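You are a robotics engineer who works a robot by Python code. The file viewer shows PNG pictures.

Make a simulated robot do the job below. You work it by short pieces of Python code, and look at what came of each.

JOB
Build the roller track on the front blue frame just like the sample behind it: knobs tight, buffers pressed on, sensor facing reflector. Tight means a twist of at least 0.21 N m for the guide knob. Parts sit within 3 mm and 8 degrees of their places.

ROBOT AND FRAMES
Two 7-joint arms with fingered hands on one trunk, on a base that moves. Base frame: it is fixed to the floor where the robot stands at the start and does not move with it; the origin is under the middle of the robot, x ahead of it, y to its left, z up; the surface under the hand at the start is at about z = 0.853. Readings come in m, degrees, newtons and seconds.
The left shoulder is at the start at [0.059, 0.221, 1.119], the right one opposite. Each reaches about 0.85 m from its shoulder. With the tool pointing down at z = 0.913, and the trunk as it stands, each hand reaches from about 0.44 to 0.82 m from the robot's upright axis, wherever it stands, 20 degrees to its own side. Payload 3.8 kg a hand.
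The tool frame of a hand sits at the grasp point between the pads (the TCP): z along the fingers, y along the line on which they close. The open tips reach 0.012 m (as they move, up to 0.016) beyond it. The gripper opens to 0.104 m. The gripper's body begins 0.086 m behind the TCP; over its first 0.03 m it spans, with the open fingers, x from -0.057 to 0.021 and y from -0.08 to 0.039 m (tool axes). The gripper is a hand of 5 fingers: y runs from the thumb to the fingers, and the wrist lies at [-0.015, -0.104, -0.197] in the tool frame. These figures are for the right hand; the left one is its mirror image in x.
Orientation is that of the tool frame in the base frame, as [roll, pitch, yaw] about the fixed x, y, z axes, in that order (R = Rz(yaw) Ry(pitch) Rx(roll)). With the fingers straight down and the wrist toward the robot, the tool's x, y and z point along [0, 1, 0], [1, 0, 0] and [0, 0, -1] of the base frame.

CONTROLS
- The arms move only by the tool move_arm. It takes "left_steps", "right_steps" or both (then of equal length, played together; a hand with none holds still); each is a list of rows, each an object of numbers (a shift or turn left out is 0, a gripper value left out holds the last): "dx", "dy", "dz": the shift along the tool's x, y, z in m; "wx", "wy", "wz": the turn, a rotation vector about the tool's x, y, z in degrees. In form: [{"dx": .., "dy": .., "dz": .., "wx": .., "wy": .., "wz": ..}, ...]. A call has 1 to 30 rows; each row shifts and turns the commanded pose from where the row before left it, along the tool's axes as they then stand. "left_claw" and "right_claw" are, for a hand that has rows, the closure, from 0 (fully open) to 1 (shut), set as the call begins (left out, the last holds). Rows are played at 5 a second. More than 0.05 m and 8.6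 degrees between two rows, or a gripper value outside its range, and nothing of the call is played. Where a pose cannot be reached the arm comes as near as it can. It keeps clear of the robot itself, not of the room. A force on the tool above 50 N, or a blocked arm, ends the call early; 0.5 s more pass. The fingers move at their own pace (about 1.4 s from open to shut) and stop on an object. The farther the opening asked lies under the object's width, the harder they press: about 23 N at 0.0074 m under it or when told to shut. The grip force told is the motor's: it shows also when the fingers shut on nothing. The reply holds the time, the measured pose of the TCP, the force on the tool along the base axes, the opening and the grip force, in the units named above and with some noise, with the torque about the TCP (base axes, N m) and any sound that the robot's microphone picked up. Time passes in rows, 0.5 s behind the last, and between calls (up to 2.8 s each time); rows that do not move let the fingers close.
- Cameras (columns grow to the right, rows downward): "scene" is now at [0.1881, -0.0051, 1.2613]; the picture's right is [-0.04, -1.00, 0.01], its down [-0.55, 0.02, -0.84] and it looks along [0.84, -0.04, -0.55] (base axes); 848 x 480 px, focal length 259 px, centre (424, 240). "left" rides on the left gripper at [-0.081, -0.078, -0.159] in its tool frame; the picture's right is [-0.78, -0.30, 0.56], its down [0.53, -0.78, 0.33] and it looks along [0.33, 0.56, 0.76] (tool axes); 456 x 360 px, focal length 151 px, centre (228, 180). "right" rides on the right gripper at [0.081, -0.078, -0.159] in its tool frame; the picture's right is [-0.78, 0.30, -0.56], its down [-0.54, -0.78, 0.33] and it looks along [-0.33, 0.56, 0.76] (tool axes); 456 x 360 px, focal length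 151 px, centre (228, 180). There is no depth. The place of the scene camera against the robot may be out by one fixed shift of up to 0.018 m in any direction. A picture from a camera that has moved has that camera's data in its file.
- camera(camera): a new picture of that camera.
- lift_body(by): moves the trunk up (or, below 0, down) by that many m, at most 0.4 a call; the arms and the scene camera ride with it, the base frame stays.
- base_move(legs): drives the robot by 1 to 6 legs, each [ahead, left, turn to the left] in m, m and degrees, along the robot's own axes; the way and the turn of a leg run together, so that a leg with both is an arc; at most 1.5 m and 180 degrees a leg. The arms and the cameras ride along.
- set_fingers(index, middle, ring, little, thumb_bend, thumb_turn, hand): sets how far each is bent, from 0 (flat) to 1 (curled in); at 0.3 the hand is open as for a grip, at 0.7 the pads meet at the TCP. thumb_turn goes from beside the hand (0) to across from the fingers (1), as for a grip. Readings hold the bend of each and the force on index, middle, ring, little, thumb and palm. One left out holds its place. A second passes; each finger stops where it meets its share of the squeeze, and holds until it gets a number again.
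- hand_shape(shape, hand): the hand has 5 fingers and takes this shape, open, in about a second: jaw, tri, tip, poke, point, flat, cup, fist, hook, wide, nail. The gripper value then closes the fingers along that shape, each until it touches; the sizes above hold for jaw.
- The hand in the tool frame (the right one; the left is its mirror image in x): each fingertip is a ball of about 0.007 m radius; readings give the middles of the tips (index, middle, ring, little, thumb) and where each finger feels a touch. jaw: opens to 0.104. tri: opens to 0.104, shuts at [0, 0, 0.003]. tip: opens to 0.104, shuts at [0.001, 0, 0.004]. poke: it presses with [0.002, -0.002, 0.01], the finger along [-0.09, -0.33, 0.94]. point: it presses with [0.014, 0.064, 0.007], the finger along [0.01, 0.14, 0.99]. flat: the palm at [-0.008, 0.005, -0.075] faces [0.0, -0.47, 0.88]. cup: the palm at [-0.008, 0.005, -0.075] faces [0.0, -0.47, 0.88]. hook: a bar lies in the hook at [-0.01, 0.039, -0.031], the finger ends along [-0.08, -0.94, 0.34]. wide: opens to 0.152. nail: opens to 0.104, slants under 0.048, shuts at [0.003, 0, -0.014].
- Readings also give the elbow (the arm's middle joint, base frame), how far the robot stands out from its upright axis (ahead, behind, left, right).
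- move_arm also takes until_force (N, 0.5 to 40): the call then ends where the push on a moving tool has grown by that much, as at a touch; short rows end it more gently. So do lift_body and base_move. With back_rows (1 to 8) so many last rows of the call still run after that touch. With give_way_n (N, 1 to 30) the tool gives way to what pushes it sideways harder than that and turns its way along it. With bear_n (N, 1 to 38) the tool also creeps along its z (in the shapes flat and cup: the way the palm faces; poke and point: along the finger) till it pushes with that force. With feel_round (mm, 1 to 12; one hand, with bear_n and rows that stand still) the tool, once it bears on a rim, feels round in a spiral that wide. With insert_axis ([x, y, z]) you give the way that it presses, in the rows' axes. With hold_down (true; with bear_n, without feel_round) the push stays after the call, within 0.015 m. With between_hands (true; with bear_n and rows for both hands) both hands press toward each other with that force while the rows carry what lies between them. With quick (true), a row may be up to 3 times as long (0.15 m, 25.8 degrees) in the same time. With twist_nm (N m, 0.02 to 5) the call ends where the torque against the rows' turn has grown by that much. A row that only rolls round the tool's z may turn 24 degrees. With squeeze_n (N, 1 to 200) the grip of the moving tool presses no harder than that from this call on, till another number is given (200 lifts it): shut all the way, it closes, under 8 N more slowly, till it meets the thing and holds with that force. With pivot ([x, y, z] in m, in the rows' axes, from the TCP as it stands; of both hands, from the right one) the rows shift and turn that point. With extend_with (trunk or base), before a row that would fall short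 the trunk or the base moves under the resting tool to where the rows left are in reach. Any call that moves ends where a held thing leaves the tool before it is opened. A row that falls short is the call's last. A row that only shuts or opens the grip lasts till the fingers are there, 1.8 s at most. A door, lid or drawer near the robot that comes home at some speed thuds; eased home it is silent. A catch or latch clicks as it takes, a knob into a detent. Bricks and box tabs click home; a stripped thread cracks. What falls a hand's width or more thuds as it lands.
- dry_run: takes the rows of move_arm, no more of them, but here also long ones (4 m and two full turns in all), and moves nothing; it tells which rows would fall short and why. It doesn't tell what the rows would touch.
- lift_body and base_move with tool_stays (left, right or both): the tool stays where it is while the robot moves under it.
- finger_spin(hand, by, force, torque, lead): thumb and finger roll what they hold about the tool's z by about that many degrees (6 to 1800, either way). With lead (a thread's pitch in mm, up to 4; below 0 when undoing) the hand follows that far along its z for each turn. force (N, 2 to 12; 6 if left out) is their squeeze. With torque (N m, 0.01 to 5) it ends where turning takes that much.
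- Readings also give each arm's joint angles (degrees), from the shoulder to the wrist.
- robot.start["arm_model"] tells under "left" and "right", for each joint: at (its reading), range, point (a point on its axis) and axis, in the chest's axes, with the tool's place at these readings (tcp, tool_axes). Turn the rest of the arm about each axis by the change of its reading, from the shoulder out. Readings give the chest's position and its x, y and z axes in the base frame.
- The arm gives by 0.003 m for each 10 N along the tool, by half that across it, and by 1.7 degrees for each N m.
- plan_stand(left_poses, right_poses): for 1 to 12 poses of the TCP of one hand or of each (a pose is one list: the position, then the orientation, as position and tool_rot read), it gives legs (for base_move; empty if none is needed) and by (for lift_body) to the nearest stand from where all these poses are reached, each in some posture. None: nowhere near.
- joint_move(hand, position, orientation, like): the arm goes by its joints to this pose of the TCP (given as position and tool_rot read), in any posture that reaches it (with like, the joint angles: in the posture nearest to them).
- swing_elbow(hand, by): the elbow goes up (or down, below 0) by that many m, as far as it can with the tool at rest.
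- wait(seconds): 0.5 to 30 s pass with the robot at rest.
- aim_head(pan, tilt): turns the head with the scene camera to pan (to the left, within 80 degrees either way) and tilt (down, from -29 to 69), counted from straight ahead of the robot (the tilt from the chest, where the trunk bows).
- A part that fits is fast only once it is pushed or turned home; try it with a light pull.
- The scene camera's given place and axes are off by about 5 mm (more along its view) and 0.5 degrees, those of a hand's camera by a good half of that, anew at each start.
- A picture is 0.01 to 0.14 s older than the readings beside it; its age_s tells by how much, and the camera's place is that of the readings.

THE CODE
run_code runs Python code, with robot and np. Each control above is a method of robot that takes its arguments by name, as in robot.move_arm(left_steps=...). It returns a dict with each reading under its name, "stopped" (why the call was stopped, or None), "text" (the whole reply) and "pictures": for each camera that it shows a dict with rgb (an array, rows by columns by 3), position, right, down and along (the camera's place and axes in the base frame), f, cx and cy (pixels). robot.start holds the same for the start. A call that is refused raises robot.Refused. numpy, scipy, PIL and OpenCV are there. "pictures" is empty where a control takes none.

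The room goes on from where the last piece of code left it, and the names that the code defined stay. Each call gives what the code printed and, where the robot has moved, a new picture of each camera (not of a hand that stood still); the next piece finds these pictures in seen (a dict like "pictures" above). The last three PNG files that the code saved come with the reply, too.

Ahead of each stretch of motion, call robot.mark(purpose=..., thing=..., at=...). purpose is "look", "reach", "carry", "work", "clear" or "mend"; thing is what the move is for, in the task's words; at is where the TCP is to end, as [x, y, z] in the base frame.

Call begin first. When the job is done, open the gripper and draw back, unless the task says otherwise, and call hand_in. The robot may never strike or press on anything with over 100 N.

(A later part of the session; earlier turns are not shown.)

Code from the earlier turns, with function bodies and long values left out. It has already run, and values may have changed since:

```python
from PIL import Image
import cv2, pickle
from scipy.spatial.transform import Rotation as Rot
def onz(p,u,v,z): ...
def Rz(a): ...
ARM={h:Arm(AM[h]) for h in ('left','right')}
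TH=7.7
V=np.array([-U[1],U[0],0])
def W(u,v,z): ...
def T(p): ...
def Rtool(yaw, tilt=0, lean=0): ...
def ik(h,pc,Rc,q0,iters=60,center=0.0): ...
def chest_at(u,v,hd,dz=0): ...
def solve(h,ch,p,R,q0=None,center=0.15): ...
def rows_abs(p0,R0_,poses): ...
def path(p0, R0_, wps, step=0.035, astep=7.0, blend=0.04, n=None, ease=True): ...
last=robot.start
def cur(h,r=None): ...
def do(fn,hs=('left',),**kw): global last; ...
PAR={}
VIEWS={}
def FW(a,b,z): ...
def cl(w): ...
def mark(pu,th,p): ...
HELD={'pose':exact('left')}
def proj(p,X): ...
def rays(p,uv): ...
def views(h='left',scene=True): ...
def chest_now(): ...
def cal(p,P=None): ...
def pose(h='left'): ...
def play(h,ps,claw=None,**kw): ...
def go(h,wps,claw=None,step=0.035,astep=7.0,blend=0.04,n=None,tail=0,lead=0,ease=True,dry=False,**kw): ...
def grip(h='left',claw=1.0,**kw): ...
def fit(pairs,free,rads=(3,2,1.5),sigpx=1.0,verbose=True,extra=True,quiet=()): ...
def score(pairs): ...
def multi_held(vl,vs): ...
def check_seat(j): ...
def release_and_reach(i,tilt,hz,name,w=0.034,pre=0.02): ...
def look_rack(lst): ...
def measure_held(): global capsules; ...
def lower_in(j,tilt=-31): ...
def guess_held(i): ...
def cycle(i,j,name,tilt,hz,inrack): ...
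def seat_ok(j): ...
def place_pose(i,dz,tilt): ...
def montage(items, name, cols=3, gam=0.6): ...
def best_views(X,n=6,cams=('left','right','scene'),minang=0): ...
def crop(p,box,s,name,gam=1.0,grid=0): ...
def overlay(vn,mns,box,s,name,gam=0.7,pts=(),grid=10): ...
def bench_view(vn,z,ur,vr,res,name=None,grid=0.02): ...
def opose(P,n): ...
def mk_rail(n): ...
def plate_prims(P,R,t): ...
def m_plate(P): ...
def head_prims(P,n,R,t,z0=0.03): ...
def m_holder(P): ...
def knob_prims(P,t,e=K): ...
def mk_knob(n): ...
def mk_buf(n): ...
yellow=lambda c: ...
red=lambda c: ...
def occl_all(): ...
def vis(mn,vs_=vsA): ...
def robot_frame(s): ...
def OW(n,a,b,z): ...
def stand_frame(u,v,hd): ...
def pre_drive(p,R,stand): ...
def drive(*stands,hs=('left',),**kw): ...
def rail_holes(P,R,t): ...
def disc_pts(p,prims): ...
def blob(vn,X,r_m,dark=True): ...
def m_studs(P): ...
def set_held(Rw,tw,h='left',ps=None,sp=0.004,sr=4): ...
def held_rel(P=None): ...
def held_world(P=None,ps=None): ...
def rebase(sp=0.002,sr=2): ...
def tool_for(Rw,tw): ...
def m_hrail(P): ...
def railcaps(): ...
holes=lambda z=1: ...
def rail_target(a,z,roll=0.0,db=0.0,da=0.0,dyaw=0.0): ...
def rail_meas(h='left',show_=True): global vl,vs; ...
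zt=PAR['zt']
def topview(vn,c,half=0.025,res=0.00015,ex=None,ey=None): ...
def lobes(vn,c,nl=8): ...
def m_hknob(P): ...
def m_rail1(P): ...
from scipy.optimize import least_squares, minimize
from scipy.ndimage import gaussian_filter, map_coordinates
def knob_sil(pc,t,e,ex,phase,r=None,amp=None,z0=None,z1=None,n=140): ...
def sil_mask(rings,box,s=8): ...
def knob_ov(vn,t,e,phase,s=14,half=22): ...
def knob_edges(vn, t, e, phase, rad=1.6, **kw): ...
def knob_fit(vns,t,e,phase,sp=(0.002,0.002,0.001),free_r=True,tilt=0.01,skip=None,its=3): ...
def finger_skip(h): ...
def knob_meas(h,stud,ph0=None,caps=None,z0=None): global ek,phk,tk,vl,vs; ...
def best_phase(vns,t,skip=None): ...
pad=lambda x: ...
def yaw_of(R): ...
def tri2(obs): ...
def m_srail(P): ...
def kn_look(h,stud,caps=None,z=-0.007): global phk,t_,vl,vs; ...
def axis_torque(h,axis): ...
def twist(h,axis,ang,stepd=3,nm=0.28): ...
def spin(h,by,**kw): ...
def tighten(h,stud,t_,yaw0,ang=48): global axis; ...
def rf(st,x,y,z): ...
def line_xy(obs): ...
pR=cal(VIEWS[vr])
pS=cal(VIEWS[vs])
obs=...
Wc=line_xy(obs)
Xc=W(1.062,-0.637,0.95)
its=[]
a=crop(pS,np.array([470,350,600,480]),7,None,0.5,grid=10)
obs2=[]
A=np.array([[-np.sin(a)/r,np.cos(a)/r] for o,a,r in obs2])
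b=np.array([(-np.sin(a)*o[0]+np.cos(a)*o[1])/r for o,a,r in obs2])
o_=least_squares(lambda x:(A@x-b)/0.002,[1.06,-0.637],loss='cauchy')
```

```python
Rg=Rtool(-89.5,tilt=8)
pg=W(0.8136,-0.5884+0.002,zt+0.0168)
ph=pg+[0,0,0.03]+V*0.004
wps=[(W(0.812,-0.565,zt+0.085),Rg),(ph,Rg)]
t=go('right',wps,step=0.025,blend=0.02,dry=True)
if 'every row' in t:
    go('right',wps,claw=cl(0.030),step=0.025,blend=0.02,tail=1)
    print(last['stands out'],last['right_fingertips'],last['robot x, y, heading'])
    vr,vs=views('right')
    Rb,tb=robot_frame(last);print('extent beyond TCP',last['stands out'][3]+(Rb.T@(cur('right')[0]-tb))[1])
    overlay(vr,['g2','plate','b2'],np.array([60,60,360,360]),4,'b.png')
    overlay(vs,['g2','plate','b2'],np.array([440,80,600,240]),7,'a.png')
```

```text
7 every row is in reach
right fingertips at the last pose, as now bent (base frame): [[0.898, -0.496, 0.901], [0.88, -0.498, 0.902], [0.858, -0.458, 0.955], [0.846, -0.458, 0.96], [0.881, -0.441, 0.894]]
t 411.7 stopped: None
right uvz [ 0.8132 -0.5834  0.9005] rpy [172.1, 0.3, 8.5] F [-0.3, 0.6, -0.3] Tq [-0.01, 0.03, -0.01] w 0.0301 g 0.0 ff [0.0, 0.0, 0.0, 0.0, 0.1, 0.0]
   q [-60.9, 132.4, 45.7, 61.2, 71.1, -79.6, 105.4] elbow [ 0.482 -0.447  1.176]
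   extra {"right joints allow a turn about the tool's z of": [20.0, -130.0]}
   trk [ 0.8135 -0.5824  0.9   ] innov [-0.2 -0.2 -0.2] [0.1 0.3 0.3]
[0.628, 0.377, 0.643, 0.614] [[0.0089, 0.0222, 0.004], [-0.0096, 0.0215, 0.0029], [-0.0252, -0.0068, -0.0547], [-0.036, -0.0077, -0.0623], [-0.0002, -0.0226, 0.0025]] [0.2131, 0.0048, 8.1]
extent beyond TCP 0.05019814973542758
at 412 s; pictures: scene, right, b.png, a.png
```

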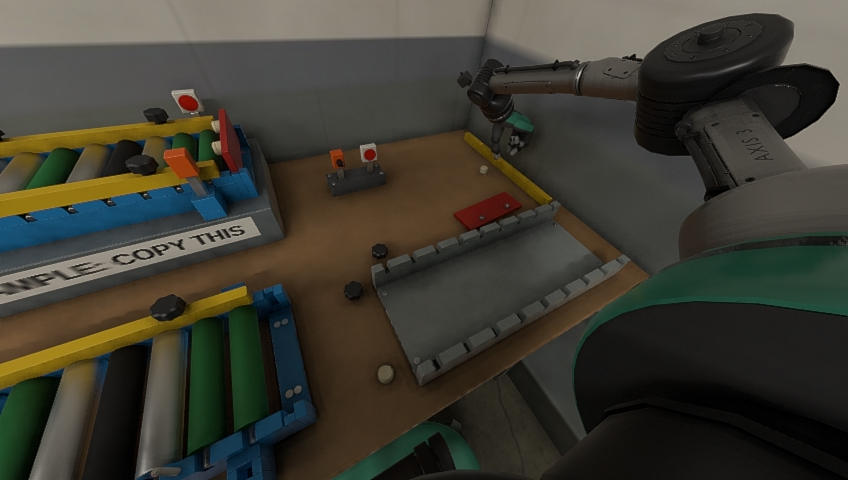

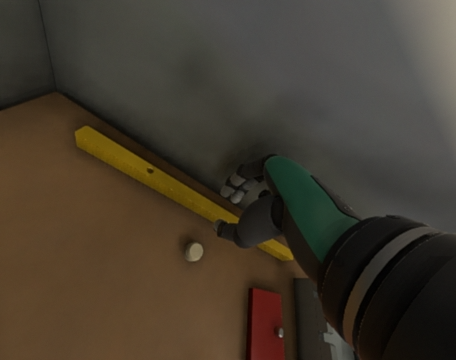

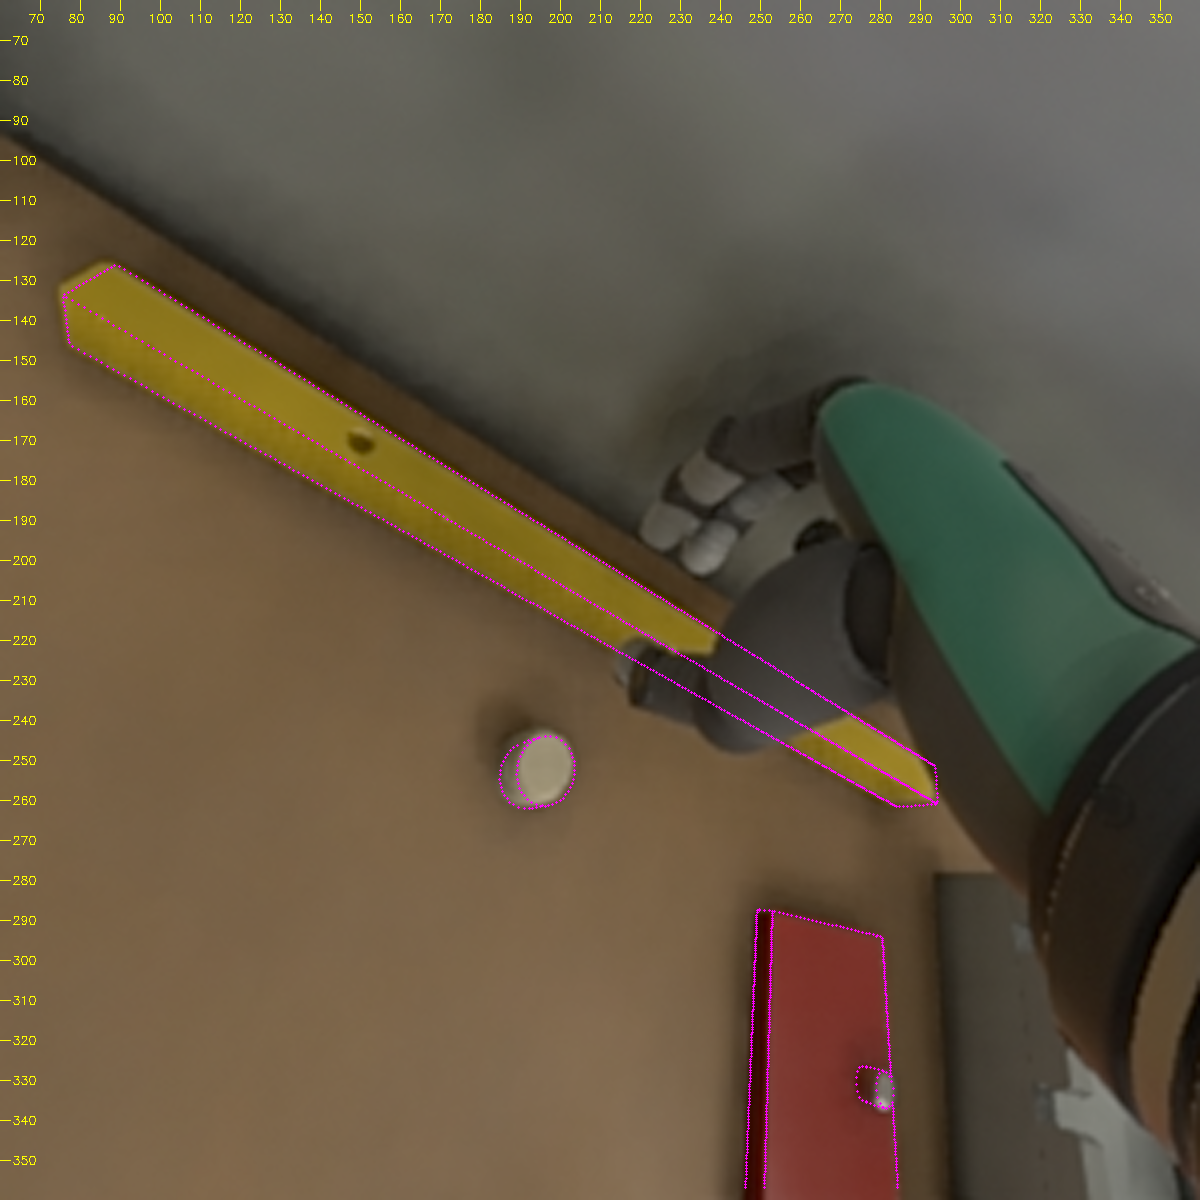

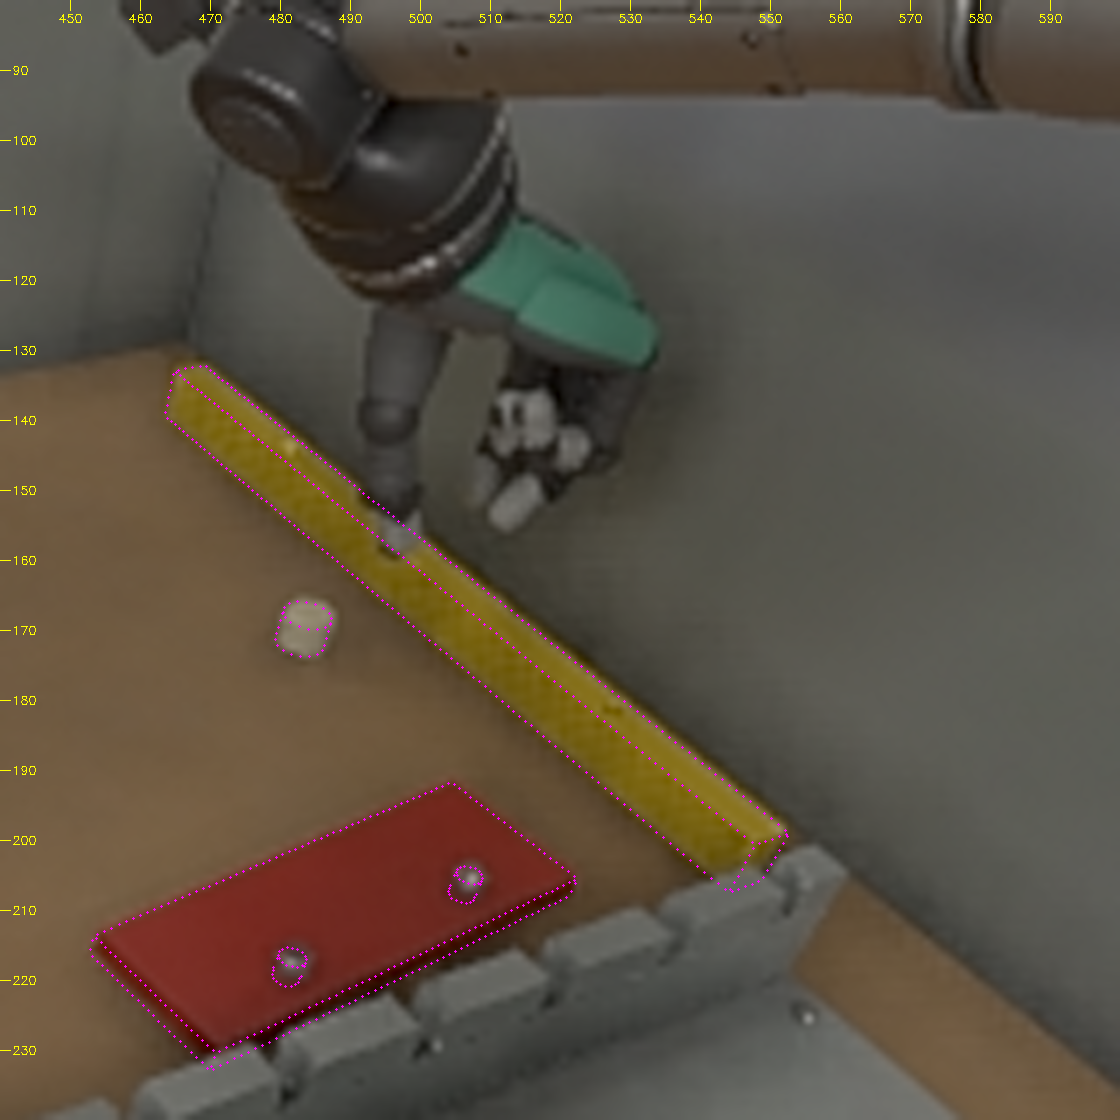

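```python
pg=W(0.8145,-0.5884+0.0022,zt+0.0168)
r=go('right',[(pg,Rg)],n=6,ease=False,until_force=4)
if not r['stopped']:
    mark('work','guide rail',pg)
    grip('right',1.0);print(last['right_touch'])
    vr,vs=views('right')
    Rg2,tg2=opose(PAR,'g2')
    # rail frame: local b axis such that it ends up along the frame's b after the turn to yaw 0
    set_held(Rz(TH-89.47),W(PAR['g2_u'],PAR['g2_v']+0.001,zt+PAR['g_h']/2),'right',sp=0.003,sr=2)
    fit([(vr,'hrail'),(vs,'hrail')],['j_*'],rads=(4,2.5,1.5,1.5))
    Rw,tw=held_world();print(Rot.from_matrix(Rz(-TH)@Rw).as_euler('xyz',degrees=True),T(tw))
    overlay(vr,['hrail','plate','b2'],np.array([40,60,340,330]),4,'b.png',pts=holes())
```

```text
t 413.4 stopped: None
right uvz [ 0.8161 -0.5859  0.8714] rpy [172.1, 0.3, 8.4] F [0.1, 0.6, -0.3] Tq [0.01, -0.01, -0.02] w 0.0301 g 0.1 ff [0.0, 0.0, 0.0, 0.0, 0.0, 0.0]
   q [-65.0, 133.7, 45.5, 58.4, 71.5, -76.5, 106.6] elbow [ 0.487 -0.446  1.16 ]
   extra {"right joints allow a turn about the tool's z of": [10.0, -120.0]}
   trk [ 0.8151 -0.5864  0.8702] innov [ 1.7 -0.7  0. ] [0.1 0.3 0.2]
t 415.1 stopped: None
right uvz [ 0.8161 -0.5858  0.8712] rpy [172.1, 0.3, 8.4] F [-0.1, 0.0, 0.0] Tq [0.01, 0.01, 0.01] w 0.0118 g 23.0 ff [11.9, 9.9, 0.0, 0.0, 22.0, 0.0]
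   q [-65.1, 133.7, 45.5, 58.4, 71.5, -76.5, 106.6] elbow [ 0.487 -0.446  1.16 ]
   extra {'left_mean force': [-0.07, 0.25, 0.24], 'right_mean force': [-0.02, -0.12, 0.03], 'right_touch': [[0.01, 0.0091, 0.003], [-0.0082, 0.0085, 0.0025], None, None, [-0.0004, -0.0072, 0.0039]], "right joints allow a turn about the tool's z of": [10.0, -120.0]}
   trk [ 0.8154 -0.5865  0.8701] innov [ 1.2 -0.3 -0.2] [0.09 0.24 0.15]
   tips [[0.0094, 0.0135, 0.0043], [-0.009, 0.0147, 0.0029], [-0.0246, -0.0068, -0.0611], [-0.036, -0.0085, -0.0668], [-0.0005, -0.0115, 0.0025]]
[[0.01, 0.0091, 0.003], [-0.0082, 0.0085, 0.0025], None, None, [-0.0004, -0.0072, 0.0039]]
R56/hrail n160 0.07; S56/hrail n89 0.11;
j_tx -0.0015(0.0007), j_rx -1.0775(1.0448), j_ty 0.0007(0.0006), j_ry 0.1319(0.3277), j_tz 0.0067(0.0009), j_rz -0.4199(0.2147)
[  0.0692  -1.0769 -89.0346] [ 0.8139 -0.5881  0.8636]
at 415 s; pictures: scene, right, b.png
```

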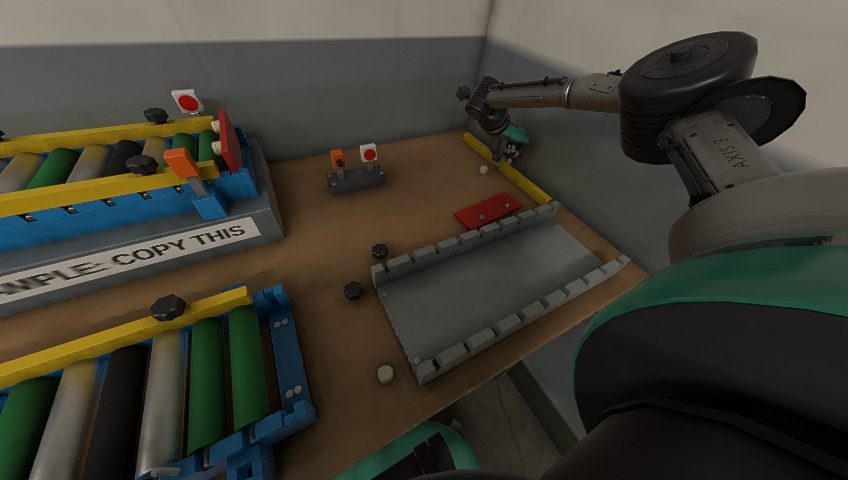

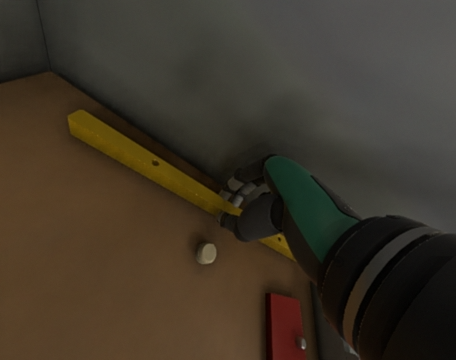

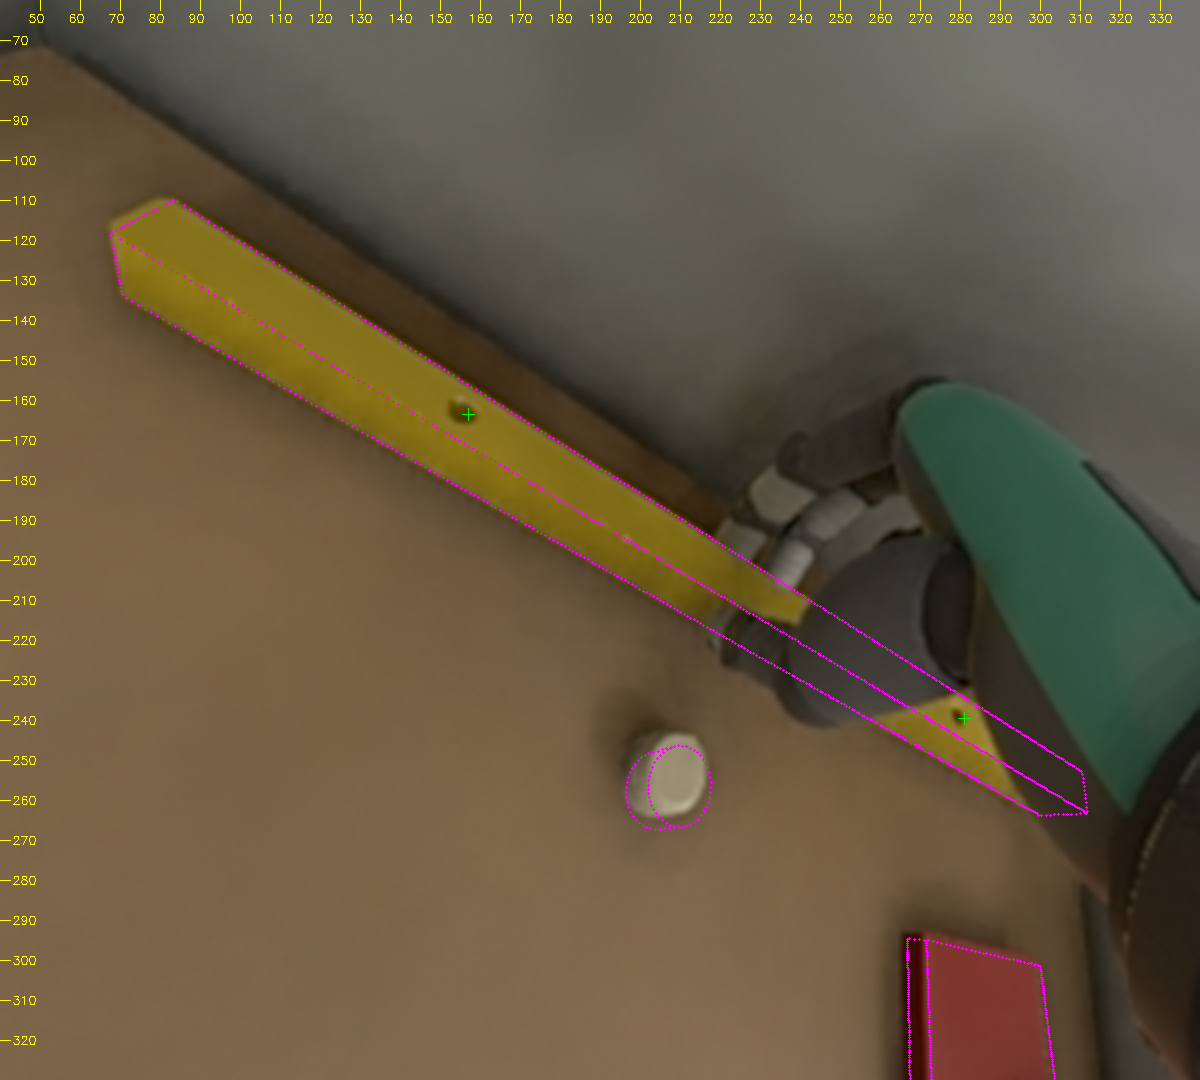

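```python
q0=np.array([-60,90,60,120,-80,-60,0.])
def best_ik(h,st,p,R,seeds):
    out=[]
    for s in seeds:
        q,err,mar,pts=solve(h,chest_at(*st,0),p,R,np.array(s,float),center=0.05);out.append((err>0.002,-mar,q,err,pts))
    out.sort(key=lambda x:(x[0],x[1]));return out[0]
qn=np.array(last['right_joint angles'])
for st in [(0.0,0.15,10),(0.0,0.28,0),(0.02,0.30,0),(-0.02,0.32,0),(0.04,0.33,-5)]:
    print(st)
    pH,RH=pre_drive(FW(-0.0829,0,0.145),Rtool(0.56,tilt=8),st)
    q=qn.copy();p,R=pose('right');mm=99
    for pp,RR in path(p,R,[(p+[0,0,0.12]+V*0.03,R),(pH,RH)],step=0.045,astep=6):
        q,err,mar,pts=solve('right',chest_now(),pp,RR,q,center=0.05);mm=min(mm,mar)
    print('  carry margin',round(mm),q.round(0))
    for nm,pp,RR in [('rail',FW(-0.0829,0,0.066),Rtool(0.56,tilt=8)),('n2',W(0.596,-0.099,zt+0.0155),Rtool(10)),('sR',FW(-0.0829,-0.1,0.088),Rtool(35)),('sR2',FW(-0.0829,-0.1,0.088),Rtool(-15)),('n3',W(0.657,-0.1675,zt+0.0155),Rtool(0)),('sL',FW(-0.0829,0.1,0.088),Rtool(45)),('sL2',FW(-0.0829,0.1,0.088),Rtool(-5)),('b1',W(0.458,-0.098,zt+0.011),Rtool(10))]:
        q,err,mar,pts=solve('right',chest_at(*st,0),pp,RR,q,center=0.05);print('   ',nm,q.round(0),round(err,4),round(mar),T(pts[3]).round(2))
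```

```text
(0.0, 0.15, 10)
  carry margin 0 [-66. 147.  88. 127.  59. -95. 101.]
    rail [-66. 147.  75. 128.  51. -87. 108.] 0.0177 0 [ 0.37 -0.15  1.18]
    n2 [-37. 109.  31. 109.  69. -40.  47.] 0.0 29 [ 0.24 -0.31  1.18]
    sR [-30. 126.  42. 134.  73. -44.  60.] 0.0 10 [ 0.27 -0.25  1.25]
    sR2 [-40. 142.  56. 131.  74. -79. 116.] 0.0 5 [ 0.32 -0.18  1.27]
    n3 [-38. 119.  25.  92.  82. -33.  44.] 0.0 28 [ 0.27 -0.28  1.2 ]
    sL [-66. 147.  79. 117.  67. -55.  59.] 0.0373 0 [ 0.37 -0.15  1.18]
    sL2 [-66. 147.  81. 122.  63. -81. 106.] 0.0989 0 [ 0.37 -0.15  1.18]
    b1 [-33.  69.  36. 138.  51. -65.  38.] 0.0 6 [ 0.1  -0.34  1.04]
(0.0, 0.28, 0)
  carry margin 6 [-37. 141.  61. 133.  68. -69.  98.]
    rail [-47. 142.  55. 134.  52. -69. 107.] 0.0 5 [ 0.27 -0.1   1.24]
    n2 [-42. 120.  29.  90. 102. -28.  11.] 0.0 24 [ 0.2  -0.19  1.2 ]
    sR [-22. 118.  30. 130.  89. -37.  27.] 0.0 14 [ 0.16 -0.19  1.24]
    sR2 [-31. 131.  43. 134.  69. -67. 100.] 0.0 10 [ 0.21 -0.15  1.26]
    n3 [-56. 127.  38.  66. 117. -31.   2.] 0.0 10 [ 0.24 -0.16  1.18]
    sL [-53. 147.  66. 118.  79. -44.  48.] 0.0 0 [ 0.3  -0.08  1.23]
    sL2 [-66. 147.  81. 124.  62. -82.  99.] 0.0434 0 [ 0.31 -0.08  1.18]
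    b1 [-32.  77.  37. 121.  69. -54.  15.] 0.0 23 [ 0.04 -0.23  1.07]
(0.02, 0.3, 0)
  carry margin 5 [-32. 136.  58. 139.  68. -69.  98.]
    rail [-43. 138.  52. 140.  51. -68. 108.] 0.0 4 [ 0.28 -0.1   1.25]
    n2 [-37. 115.  25.  93. 102. -29.   9.] 0.0 29 [ 0.2  -0.18  1.19]
    sR [-14. 111.  23. 133.  89. -40.  23.] 0.0 11 [ 0.15 -0.19  1.22]
    sR2 [-24. 126.  37. 139.  68. -67.  98.] 0.0 5 [ 0.2  -0.15  1.26]
    n3 [-52. 123.  35.  70. 117. -30.   0.] 0.0 14 [ 0.24 -0.16  1.18]
    sL [-46. 144.  60. 124.  79. -40.  51.] 0.0 3 [ 0.3  -0.07  1.25]
    sL2 [-66. 147.  82. 127.  62. -86. 101.] 0.0262 0 [ 0.33 -0.06  1.18]
    b1 [-32.  69.  41. 122.  70. -59.   8.] 0.0 22 [ 0.04 -0.2   1.04]
(-0.02, 0.32, 0)
  carry margin 8 [-33. 134.  55. 133.  67. -64.  91.]
    rail [-42. 136.  48. 134.  51. -62. 101.] 0.0 10 [ 0.23 -0.09  1.24]
    n2 [-48. 120.  33.  80. 115. -30.  -5.] 0.0 18 [ 0.19 -0.14  1.19]
    sR [-20. 114.  27. 124.  96. -38.  14.] 0.0 20 [ 0.13 -0.16  1.22]
    sR2 [-26. 126.  36. 131.  68. -63.  92.] 0.0 13 [ 0.17 -0.13  1.26]
    n3 [-65. 130.  46.  50. 128. -36. -14.] 0.0 1 [ 0.24 -0.11  1.15]
    sL [-46. 143.  57. 118.  86. -37.  40.] 0.0 4 [ 0.25 -0.06  1.25]
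    sL2 [-66. 147.  80. 121.  62. -83.  96.] 0.0134 0 [ 0.29 -0.04  1.18]
    b1 [-31.  80.  36. 112.  76. -51.   7.] 0.0 32 [ 0.03 -0.19  1.08]
(0.04, 0.33, -5)
  carry margin 3 [-31. 135.  58. 141.  68. -66.  95.]
    rail [-42. 137.  51. 142.  49. -66. 105.] 0.0 2 [ 0.26 -0.09  1.25]
    n2 [-42. 119.  29.  90. 109. -28.  -0.] 0.0 24 [ 0.19 -0.16  1.19]
    sR [-15. 112.  24. 132.  94. -39.  16.] 0.0 12 [ 0.13 -0.17  1.22]
    sR2 [-24. 125.  36. 140.  67. -64.  94.] 0.0 4 [ 0.18 -0.13  1.26]
    n3 [-58. 127.  40.  65. 122. -32.  -8.] 0.0 8 [ 0.24 -0.13  1.17]
    sL [-45. 144.  60. 127.  80. -38.  48.] 0.0 3 [ 0.28 -0.06  1.25]
    sL2 [-66. 147.  82. 130.  62. -85. 100.] 0.0236 0 [ 0.32 -0.05  1.18]
    b1 [-32.  74.  38. 119.  75. -55.   4.] 0.0 25 [ 0.03 -0.18  1.06]
at 415 s; pictures: none, as the robot has not moved
```

```python
print(ARM['right'].at,ARM['right'].rng.T,ARM['left'].at)
def sweep(h,ch,p,R,n=40,seed=0):
    rng=np.random.default_rng(seed);A=ARM[h];out=[]
    c,Rc=ch
    for i in range(n):
        s=A.rng[:,0]+rng.random(7)*(A.rng[:,1]-A.rng[:,0])
        q,err,pts=ik(h,Rc.T@(p-c),Rc.T@R,s,center=0.0)
        if err<0.001: out.append((q,np.minimum(q-A.rng[:,0],A.rng[:,1]-q).min(),T(c+pts[3]@Rc.T)))
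    return sorted(out,key=lambda x:x[2][2])
for st in [(0.0,0.15,10),(0.0,0.28,0)]:
    print(st)
    for q,m,e in sweep('right',chest_at(*st,0),FW(-0.0829,0,0.066),Rtool(0.56,tilt=8),60): print(q.round(0),round(m),e.round(2))
print('now')
for q,m,e in sweep('right',chest_now(),pose('right')[0]+[0,0,0.12],pose('right')[1],60): print(q.round(0),round(m),e.round(2))
```

```text
[ 14.08 113.64  27.1  121.55 103.2  -73.23  41.53] [[ -66.  -23. -147.    2. -164. -115. -172.]
 [ 170.  147.  147.  144.  164.  115.  172.]] [  89.79   39.43  -41.48  115.42   62.03 -115.17   54.28]
(0.0, 0.15, 10)
[ 16. -22. -33. 125. -43. -99.  17.] 1 [0.13 0.08 0.86]
[  16.  -22.  -33.  125.  137.   99. -163.] 1 [0.13 0.08 0.86]
[ 16. -23. -33. 125. -44. -99.  17.] 0 [0.13 0.08 0.86]
[  34.   -0.  -41.  125.  159.  113. -141.] 2 [ 0.23 -0.01  0.86]
[ 16. -23. -33. 125. -44. -99.  17.] 0 [0.13 0.08 0.86]
[ 16. -23. -33. 125. -44. -99.  17.] 0 [0.13 0.08 0.86]
[ 16. -23. -33. 125. -44. -99.  16.] 0 [0.13 0.08 0.86]
[ 16. -23. -33. 125. -44. -99.  16.] 0 [0.13 0.08 0.86]
[  63.   23.  -63.  125. -163.  114. -104.] 1 [ 0.34 -0.11  0.96]
[  69.   26.  -68.  125. -158.  112.  -99.] 3 [ 0.35 -0.12  0.99]
[  79.   28.  -76.  125. -150.  108.  -91.] 7 [ 0.37 -0.13  1.03]
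[  92.   30.  -87.  125.   39. -103.   98.] 12 [ 0.38 -0.13  1.08]
[ 99.  30. -93. 125.  43. -99. 102.] 16 [ 0.38 -0.13  1.11]
[101.  30. -94. 125.  45. -98. 103.] 17 [ 0.38 -0.13  1.12]
[ 118.   27. -109.  125. -126.   87.  -68.] 19 [ 0.37 -0.12  1.19]
[ 119.   27. -110.  125.   55.  -87.  113.] 19 [ 0.37 -0.12  1.2 ]
[ 131.   21. -120.  125.   61.  -77.  119.] 19 [ 0.35 -0.1   1.25]
[ 133.   20. -121.  125.   62.  -75.  120.] 19 [ 0.35 -0.09  1.26]
[ 141.   16. -127.  125.   66.  -68.  123.] 19 [ 0.33 -0.07  1.29]
[ 148.   10. -132.  125.   70.  -60.  127.] 15 [ 0.31 -0.05  1.32]
[ 167.  -12. -144.  125.  -99.   35.  -44.] 3 [0.21 0.04 1.37]
[ 170.  -16. -145.  125.  -98.   31.  -43.] 0 [0.2  0.06 1.37]
(0.0, 0.28, 0)
[  21.   -7.  -26.  134.  160.  104. -166.] 4 [0.14 0.11 0.84]
[  16.  -17.  -24.  134.  -27. -100.    4.] 6 [0.11 0.15 0.85]
[ 13. -23. -23. 134. -32. -97.  -1.] 0 [0.1  0.18 0.86]
[ 13. -23. -23. 134. -32. -97.  -1.] 0 [0.1  0.18 0.86]
[ 13. -23. -23. 134. -32. -97.  -1.] 0 [0.1  0.18 0.86]
[  38.   21.  -38.  134.    5. -108.   44.] 7 [ 0.21 -0.03  0.88]
[  48.   31.  -47.  134. -164.  105. -124.] 0 [ 0.24 -0.07  0.93]
[  52.   34.  -50.  134. -161.  104. -120.] 3 [ 0.24 -0.08  0.94]
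[  72.   43.  -68.  134. -148.   97. -104.] 10 [ 0.27 -0.12  1.02]
[ 77.  45. -73. 134.  34. -95.  79.] 10 [ 0.27 -0.13  1.04]
[ 84.  46. -79. 134.  37. -92.  83.] 10 [ 0.28 -0.13  1.06]
[ 109.   46. -103.  134.   45.  -82.   95.] 10 [ 0.28 -0.13  1.15]
[ 114.   45. -107.  134.   46.  -80.   97.] 10 [ 0.28 -0.13  1.17]
[-66. 135.  73. 134.  46. -80.  97.] 0 [ 0.28 -0.13  1.17]
[-66. 135.  73. 134.  46. -80.  97.] 0 [ 0.28 -0.13  1.17]
[ 116.   44. -109.  134.   47.  -79.   98.] 10 [ 0.28 -0.12  1.18]
[ 118.   44. -111.  134. -132.   78.  -81.] 10 [ 0.28 -0.12  1.18]
[ 134.   37. -125.  134.   52.  -68.  107.] 10 [ 0.27 -0.1   1.24]
[ 138.   35. -129.  134.   53.  -65.  109.] 10 [ 0.27 -0.09  1.26]
[-40. 147.  49. 134.  54. -63. 111.] 0 [ 0.27 -0.08  1.27]
[ -39.  147.   49.  134. -126.   63.  -69.] 0 [ 0.27 -0.08  1.27]
[ -39.  147.   49.  134. -126.   63.  -69.] 0 [ 0.27 -0.08  1.27]
[ -39.  147.   49.  134. -126.   63.  -69.] 0 [ 0.27 -0.08  1.27]
[-39. 147.  49. 134.  54. -63. 111.] 0 [ 0.27 -0.08  1.27]
[-39. 147.  49. 134.  54. -63. 111.] 0 [ 0.27 -0.08  1.27]
[ 153.   21. -141.  134.   57.  -51.  121.] 6 [ 0.25 -0.03  1.33]
[ 158.   15. -145.  134. -123.   45.  -53.] 2 [0.23 0.   1.35]
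[ 160.   12. -147.  134. -123.   42.  -51.] 0 [0.22 0.01 1.36]
now
[  71.   21.    8.   60.  -39. -100.   53.] 15 [ 0.53 -0.36  1.02]
[  72.   17.   14.   60.  134.   98. -130.] 17 [ 0.53 -0.34  1.02]
[  73.   12.   22.   60.  125.   94. -133.] 21 [ 0.54 -0.32  1.02]
[ 76.   7.  30.  60. -64. -90.  45.] 25 [ 0.55 -0.3   1.03]
[ 77.   5.  34.  60. -68. -88.  44.] 27 [ 0.55 -0.29  1.03]
[  72.   34.  -15.   60.  -13. -106.   64.] 9 [ 0.5  -0.41  1.03]
[  79.    3.   39.   60.  107.   86. -137.] 26 [ 0.55 -0.28  1.04]
[  73.   38.  -22.   60.   -6. -106.   68.] 9 [ 0.5  -0.42  1.04]
[ 81.   0.  44.  60. -79. -83.  42.] 23 [ 0.56 -0.27  1.05]
[ 83.  -2.  49.  60. -84. -80.  42.] 21 [ 0.56 -0.26  1.06]
[  82.   47.  -46.   60. -164.  105. -102.] 0 [ 0.48 -0.45  1.08]
[  88.   -6.   59.   60.   86.   75. -138.] 17 [ 0.56 -0.25  1.08]
[  92.   -8.   66.   60.   79.   71. -138.] 15 [ 0.57 -0.24  1.09]
[  88.   50.  -58.   60.   25. -104.   82.] 11 [ 0.48 -0.46  1.09]
[  96.   -9.   75.   60. -109.  -67.   44.] 14 [ 0.57 -0.23  1.11]
[ 105.   53.  -90.   60. -134.   98.  -89.] 17 [ 0.47 -0.47  1.14]
[ 104.  -10.   89.   60. -124.  -61.   47.] 13 [ 0.57 -0.23  1.15]
[ 107.  -10.   93.   60.   51.   59. -132.] 13 [ 0.56 -0.23  1.16]
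[ 113.   53. -103.   60.   53.  -95.   93.] 20 [ 0.47 -0.46  1.16]
[-66. 127.  74.  60.  55. -94.  94.] 0 [ 0.47 -0.46  1.16]
[ 114.   52. -107.   60. -125.   94.  -86.] 21 [ 0.47 -0.46  1.16]
[-66. 127.  73.  60.  55. -94.  94.] 0 [ 0.47 -0.46  1.16]
[ 120.   51. -118.   60.   62.  -91.   96.] 24 [ 0.47 -0.46  1.18]
[ 122.   50. -122.   60.   65.  -90.   96.] 25 [ 0.47 -0.46  1.19]
[-57. 130.  56.  60.  66. -89.  97.] 9 [ 0.47 -0.46  1.19]
[ 128.   47. -133.   60.   72.  -86.   98.] 14 [ 0.47 -0.45  1.21]
[ 129.   46. -137.   60. -105.   85.  -82.] 10 [ 0.47 -0.45  1.21]
[ 131.   45. -142.   60.   78.  -83.   99.] 5 [ 0.47 -0.44  1.22]
[ 132.   45. -142.   60.   78.  -83.   99.] 5 [ 0.47 -0.44  1.22]
[ 122.   -6.  121.   60. -164.  -51.   63.] 0 [ 0.55 -0.25  1.22]
[ 133.   43. -146.   60.  -98.   81.  -81.] 1 [ 0.48 -0.44  1.23]
[ 133.   43. -147.   60.  -98.   81.  -81.] 0 [ 0.48 -0.44  1.23]
[-44. 141.  25.  60. -91.  78. -81.] 6 [ 0.48 -0.42  1.24]
[-44. 141.  24.  60. -91.  77. -81.] 6 [ 0.48 -0.42  1.24]
[-41. 147.  13.  60. 100. -71.  99.] 0 [ 0.49 -0.4   1.26]
[-41. 147.  13.  60. 100. -71.  99.] 0 [ 0.49 -0.4   1.26]
[-41. 147.  13.  60. 100. -71.  99.] 0 [ 0.49 -0.4   1.26]
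[-41. 147.  13.  60. 100. -71.  99.] 0 [ 0.49 -0.4   1.26]
[-41. 147.  13.  60. 100. -71.  99.] 0 [ 0.49 -0.4   1.26]
[132.   3. 143.  60. 164. -51.  78.] 0 [ 0.53 -0.28  1.26]
[132.   3. 143.  60. 164. -51.  78.] 0 [ 0.53 -0.28  1.26]
[133.   5. 147.  60. 158. -52.  81.] 0 [ 0.53 -0.29  1.26]
at 415 s; pictures: none, as the robot has not moved
```

```python
C_=(-0.01,0.32,0)
p,R=pose('right')
pw,Rw_=rail_target(-0.0829,0.125,roll=-1.0)
pH,RH=pre_drive(pw,Rw_,C_);pL,RL=pre_drive(*rail_target(-0.0829,0.047,roll=-1.0),C_)
print(T(pH),yaw_of(RH))
zc=pH[2]
wps=[(p+[0,0,0.035]+V*0.004,R),(W(0.79,-0.50,zc),Rz(3)@R),(W(0.72,-0.36,zc+0.005),Rz(35)@R),(pH,RH)]
ps=path(p,R,wps,step=0.04,astep=6.5,blend=0.03)
print(len(ps),robot.dry_run(right_steps=rows_abs(p,R,ps+[(pL,RL)]))['text'])
q=np.array(last['right_joint angles']);Rr,trr=held_rel()
for pp,RR in ps:
    q,err,mar,pts=solve('right',chest_now(),pp,RR,q,center=0.05);c=pp+RR@trr;b=(RR@Rr)[:,1]
    print(T(pp).round(3),q.round(0),round(mar),'elbow',T(pts[3]).round(2),'ends',(T(c+0.177*b)-[0,0,zt+0.011]).round(3),(T(c-0.177*b)-[0,0,zt+0.011]).round(3))
```

```text
[ 0.6746 -0.1295  0.9956] 0.5943910806697134
20 every row is in reach
right fingertips at the last pose, as now bent (base frame): [[0.699, -0.026, 0.916], [0.703, -0.045, 0.917], [0.675, -0.065, 0.977], [0.675, -0.076, 0.983], [0.676, -0.04, 0.914]]
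[ 0.815 -0.585  0.887] [-58. 137.  33.  60.  80. -73. 108.] 8 elbow [ 0.49 -0.43  1.19] ends [ 0.991 -0.583  0.016] [ 0.637 -0.589  0.016]
[ 0.813 -0.574  0.913] [-53. 137.  32.  64.  80. -76. 108.] 10 elbow [ 0.49 -0.44  1.2 ] ends [ 0.988 -0.572  0.042] [ 0.634 -0.58   0.041]
[ 0.805 -0.548  0.943] [-47. 136.  32.  71.  79. -80. 109.] 11 elbow [ 0.47 -0.44  1.22] ends [ 0.98  -0.543  0.072] [ 0.627 -0.557  0.071]
[ 0.797 -0.523  0.97 ] [-42. 135.  33.  77.  79. -85. 110.] 12 elbow [ 0.46 -0.44  1.24] ends [ 0.973 -0.515  0.099] [ 0.619 -0.535  0.099]
[ 0.789 -0.499  0.99 ] [-39. 135.  34.  82.  79. -88. 111.] 12 elbow [ 0.45 -0.44  1.25] ends [ 0.964 -0.488  0.119] [ 0.611 -0.514  0.119]
[ 0.776 -0.472  0.997] [-34. 133.  33.  91.  77. -88. 112.] 14 elbow [ 0.44 -0.45  1.26] ends [ 0.949 -0.441  0.126] [ 0.601 -0.506  0.125]
[ 0.762 -0.445  0.998] [-30. 131.  33.  99.  76. -87. 112.] 16 elbow [ 0.42 -0.46  1.26] ends [ 0.931 -0.396  0.127] [ 0.592 -0.497  0.126]
[ 0.749 -0.418  0.999] [-27. 130.  32. 107.  74. -86. 112.] 17 elbow [ 0.41 -0.46  1.27] ends [ 0.911 -0.351  0.128] [ 0.585 -0.488  0.127]
[ 0.735 -0.391  1.   ] [-24. 128.  32. 113.  73. -85. 111.] 19 elbow [ 0.4  -0.47  1.27] ends [ 0.89  -0.307  0.129] [ 0.58  -0.479  0.128]
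[ 0.724 -0.365  1.   ] [-22. 128.  33. 119.  72. -84. 110.] 19 elbow [ 0.4  -0.47  1.27] ends [ 0.869 -0.266  0.129] [ 0.579 -0.469  0.129]
[ 0.716 -0.339  1.   ] [-22. 127.  34. 123.  71. -83. 109.] 20 elbow [ 0.39 -0.47  1.27] ends [ 0.849 -0.224  0.129] [ 0.583 -0.457  0.129]
[ 0.711 -0.312  1.   ] [-22. 127.  37. 126.  70. -81. 108.] 18 elbow [ 0.4  -0.47  1.27] ends [ 0.831 -0.184  0.129] [ 0.591 -0.445  0.128]
[ 0.706 -0.287  0.999] [-23. 128.  39. 128.  69. -80. 106.] 16 elbow [ 0.4  -0.47  1.27] ends [ 0.811 -0.146  0.128] [ 0.601 -0.431  0.128]
[ 0.7   -0.261  0.998] [-24. 128.  41. 130.  69. -78. 104.] 14 elbow [ 0.4  -0.47  1.27] ends [ 0.791 -0.11   0.128] [ 0.612 -0.416  0.127]
[ 0.695 -0.235  0.998] [-25. 129.  44. 132.  68. -76. 102.] 12 elbow [ 0.41 -0.46  1.27] ends [ 0.769 -0.076  0.127] [ 0.624 -0.399  0.127]
[ 0.69  -0.209  0.997] [-27. 130.  47. 133.  68. -73. 100.] 11 elbow [ 0.41 -0.46  1.27] ends [ 0.746 -0.043  0.126] [ 0.636 -0.38   0.126]
[ 0.685 -0.184  0.997] [-29. 131.  49. 134.  67. -71.  98.] 10 elbow [ 0.42 -0.45  1.27] ends [ 0.723 -0.012  0.126] [ 0.65  -0.359  0.126]
[ 0.68  -0.158  0.996] [-31. 133.  52. 135.  67. -68.  96.] 9 elbow [ 0.43 -0.45  1.27] ends [0.699 0.017 0.125] [ 0.664 -0.336  0.125]
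[ 0.676 -0.139  0.996] [-32. 134.  54. 135.  67. -66.  94.] 9 elbow [ 0.43 -0.44  1.27] ends [0.682 0.037 0.125] [ 0.674 -0.317  0.125]
[ 0.675 -0.13   0.996] [-33. 134.  55. 135.  66. -65.  93.] 9 elbow [ 0.44 -0.44  1.27] ends [0.673 0.046 0.125] [ 0.679 -0.308  0.125]
at 415 s; pictures: scene
```

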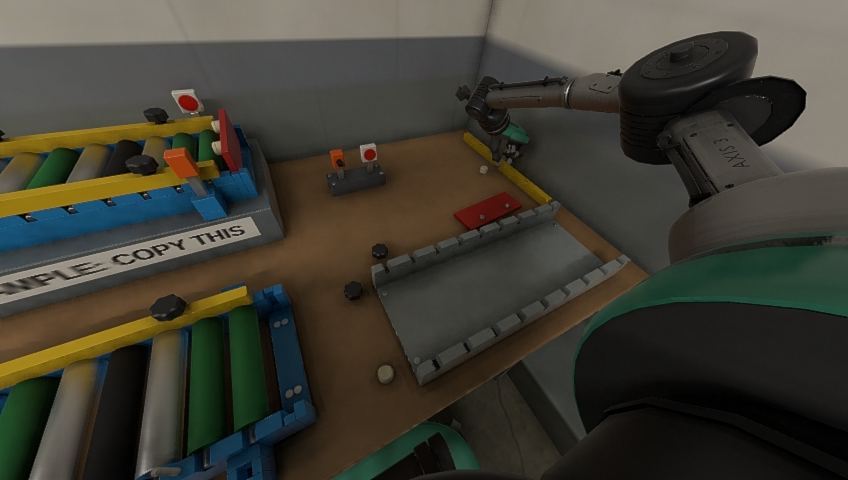

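```python
mark('carry','guide rail',rail_target(-0.0829,0.0489,roll=-1.0)[0])
r=play('right',ps)
if not r['stopped']:
    drive(C_,hs=('right',))
    do('aim_head',hs=(),pan=-10,tilt=45)
    vr,vs=views('right');HELD['pose']=pose('right')
    overlay(vr,['hrail','frameR','studs'],np.array([0,0,456,360]),3,'b.png')
    overlay(vs,['hrail','frameR','studs'],np.array([200,80,680,400]),3,'a.png')
```

```text
t 419.7 stopped: None
right uvz [ 0.6768 -0.1286  0.9964] rpy [172.0, 0.2, 98.1] F [-0.1, 0.0, -0.8] Tq [-0.01, 0.01, 0.0] w 0.0114 g 22.7 ff [10.6, 9.8, 0.0, 0.1, 20.8, 0.1]
   q [-35.8, 132.6, 58.7, 134.4, 66.1, -68.2, 91.5] elbow [ 0.44  -0.448  1.258]
   extra {'right_touch': [[0.0071, 0.0087, 0.003], [-0.0089, 0.0092, 0.0038], None, None, [0.0002, -0.0067, 0.003]], "right joints allow a turn about the tool's z of": [50.0, -160.0]}
   trk [ 0.6761 -0.1292  0.9954] innov [ 2.5  0.4 -0.4] [-0.03 -0.09 -0.17]
t 423.4 stopped: None
right uvz [0.455  0.2186 0.9968] rpy [171.9, 0.1, 98.0] F [0.2, -0.3, -0.3] Tq [0.0, 0.03, -0.01] w 0.0105 g 22.9 ff [9.4, 11.0, 0.1, 0.1, 20.4, 0.0]
   q [-35.8, 132.3, 58.7, 134.5, 66.0, -68.2, 91.5] elbow [ 0.219 -0.1    1.256]
   extra {'right_touch': [[0.0078, 0.0086, 0.0033], [-0.0086, 0.0089, 0.003], None, None, [-0.0013, -0.0081, 0.0028]]}
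   stand [-0.007  0.32   0.   ] 0.1 out [0.512, 0.37, 0.643, 0.485]
t 424.7 stopped: None
   extra {'right_touch': [[0.0095, 0.0082, 0.0033], [-0.0088, 0.0093, 0.0037], None, None, [-0.0008, -0.0077, 0.0026]]}
at 425 s; pictures: scene, right, left, b.png, a.png
```

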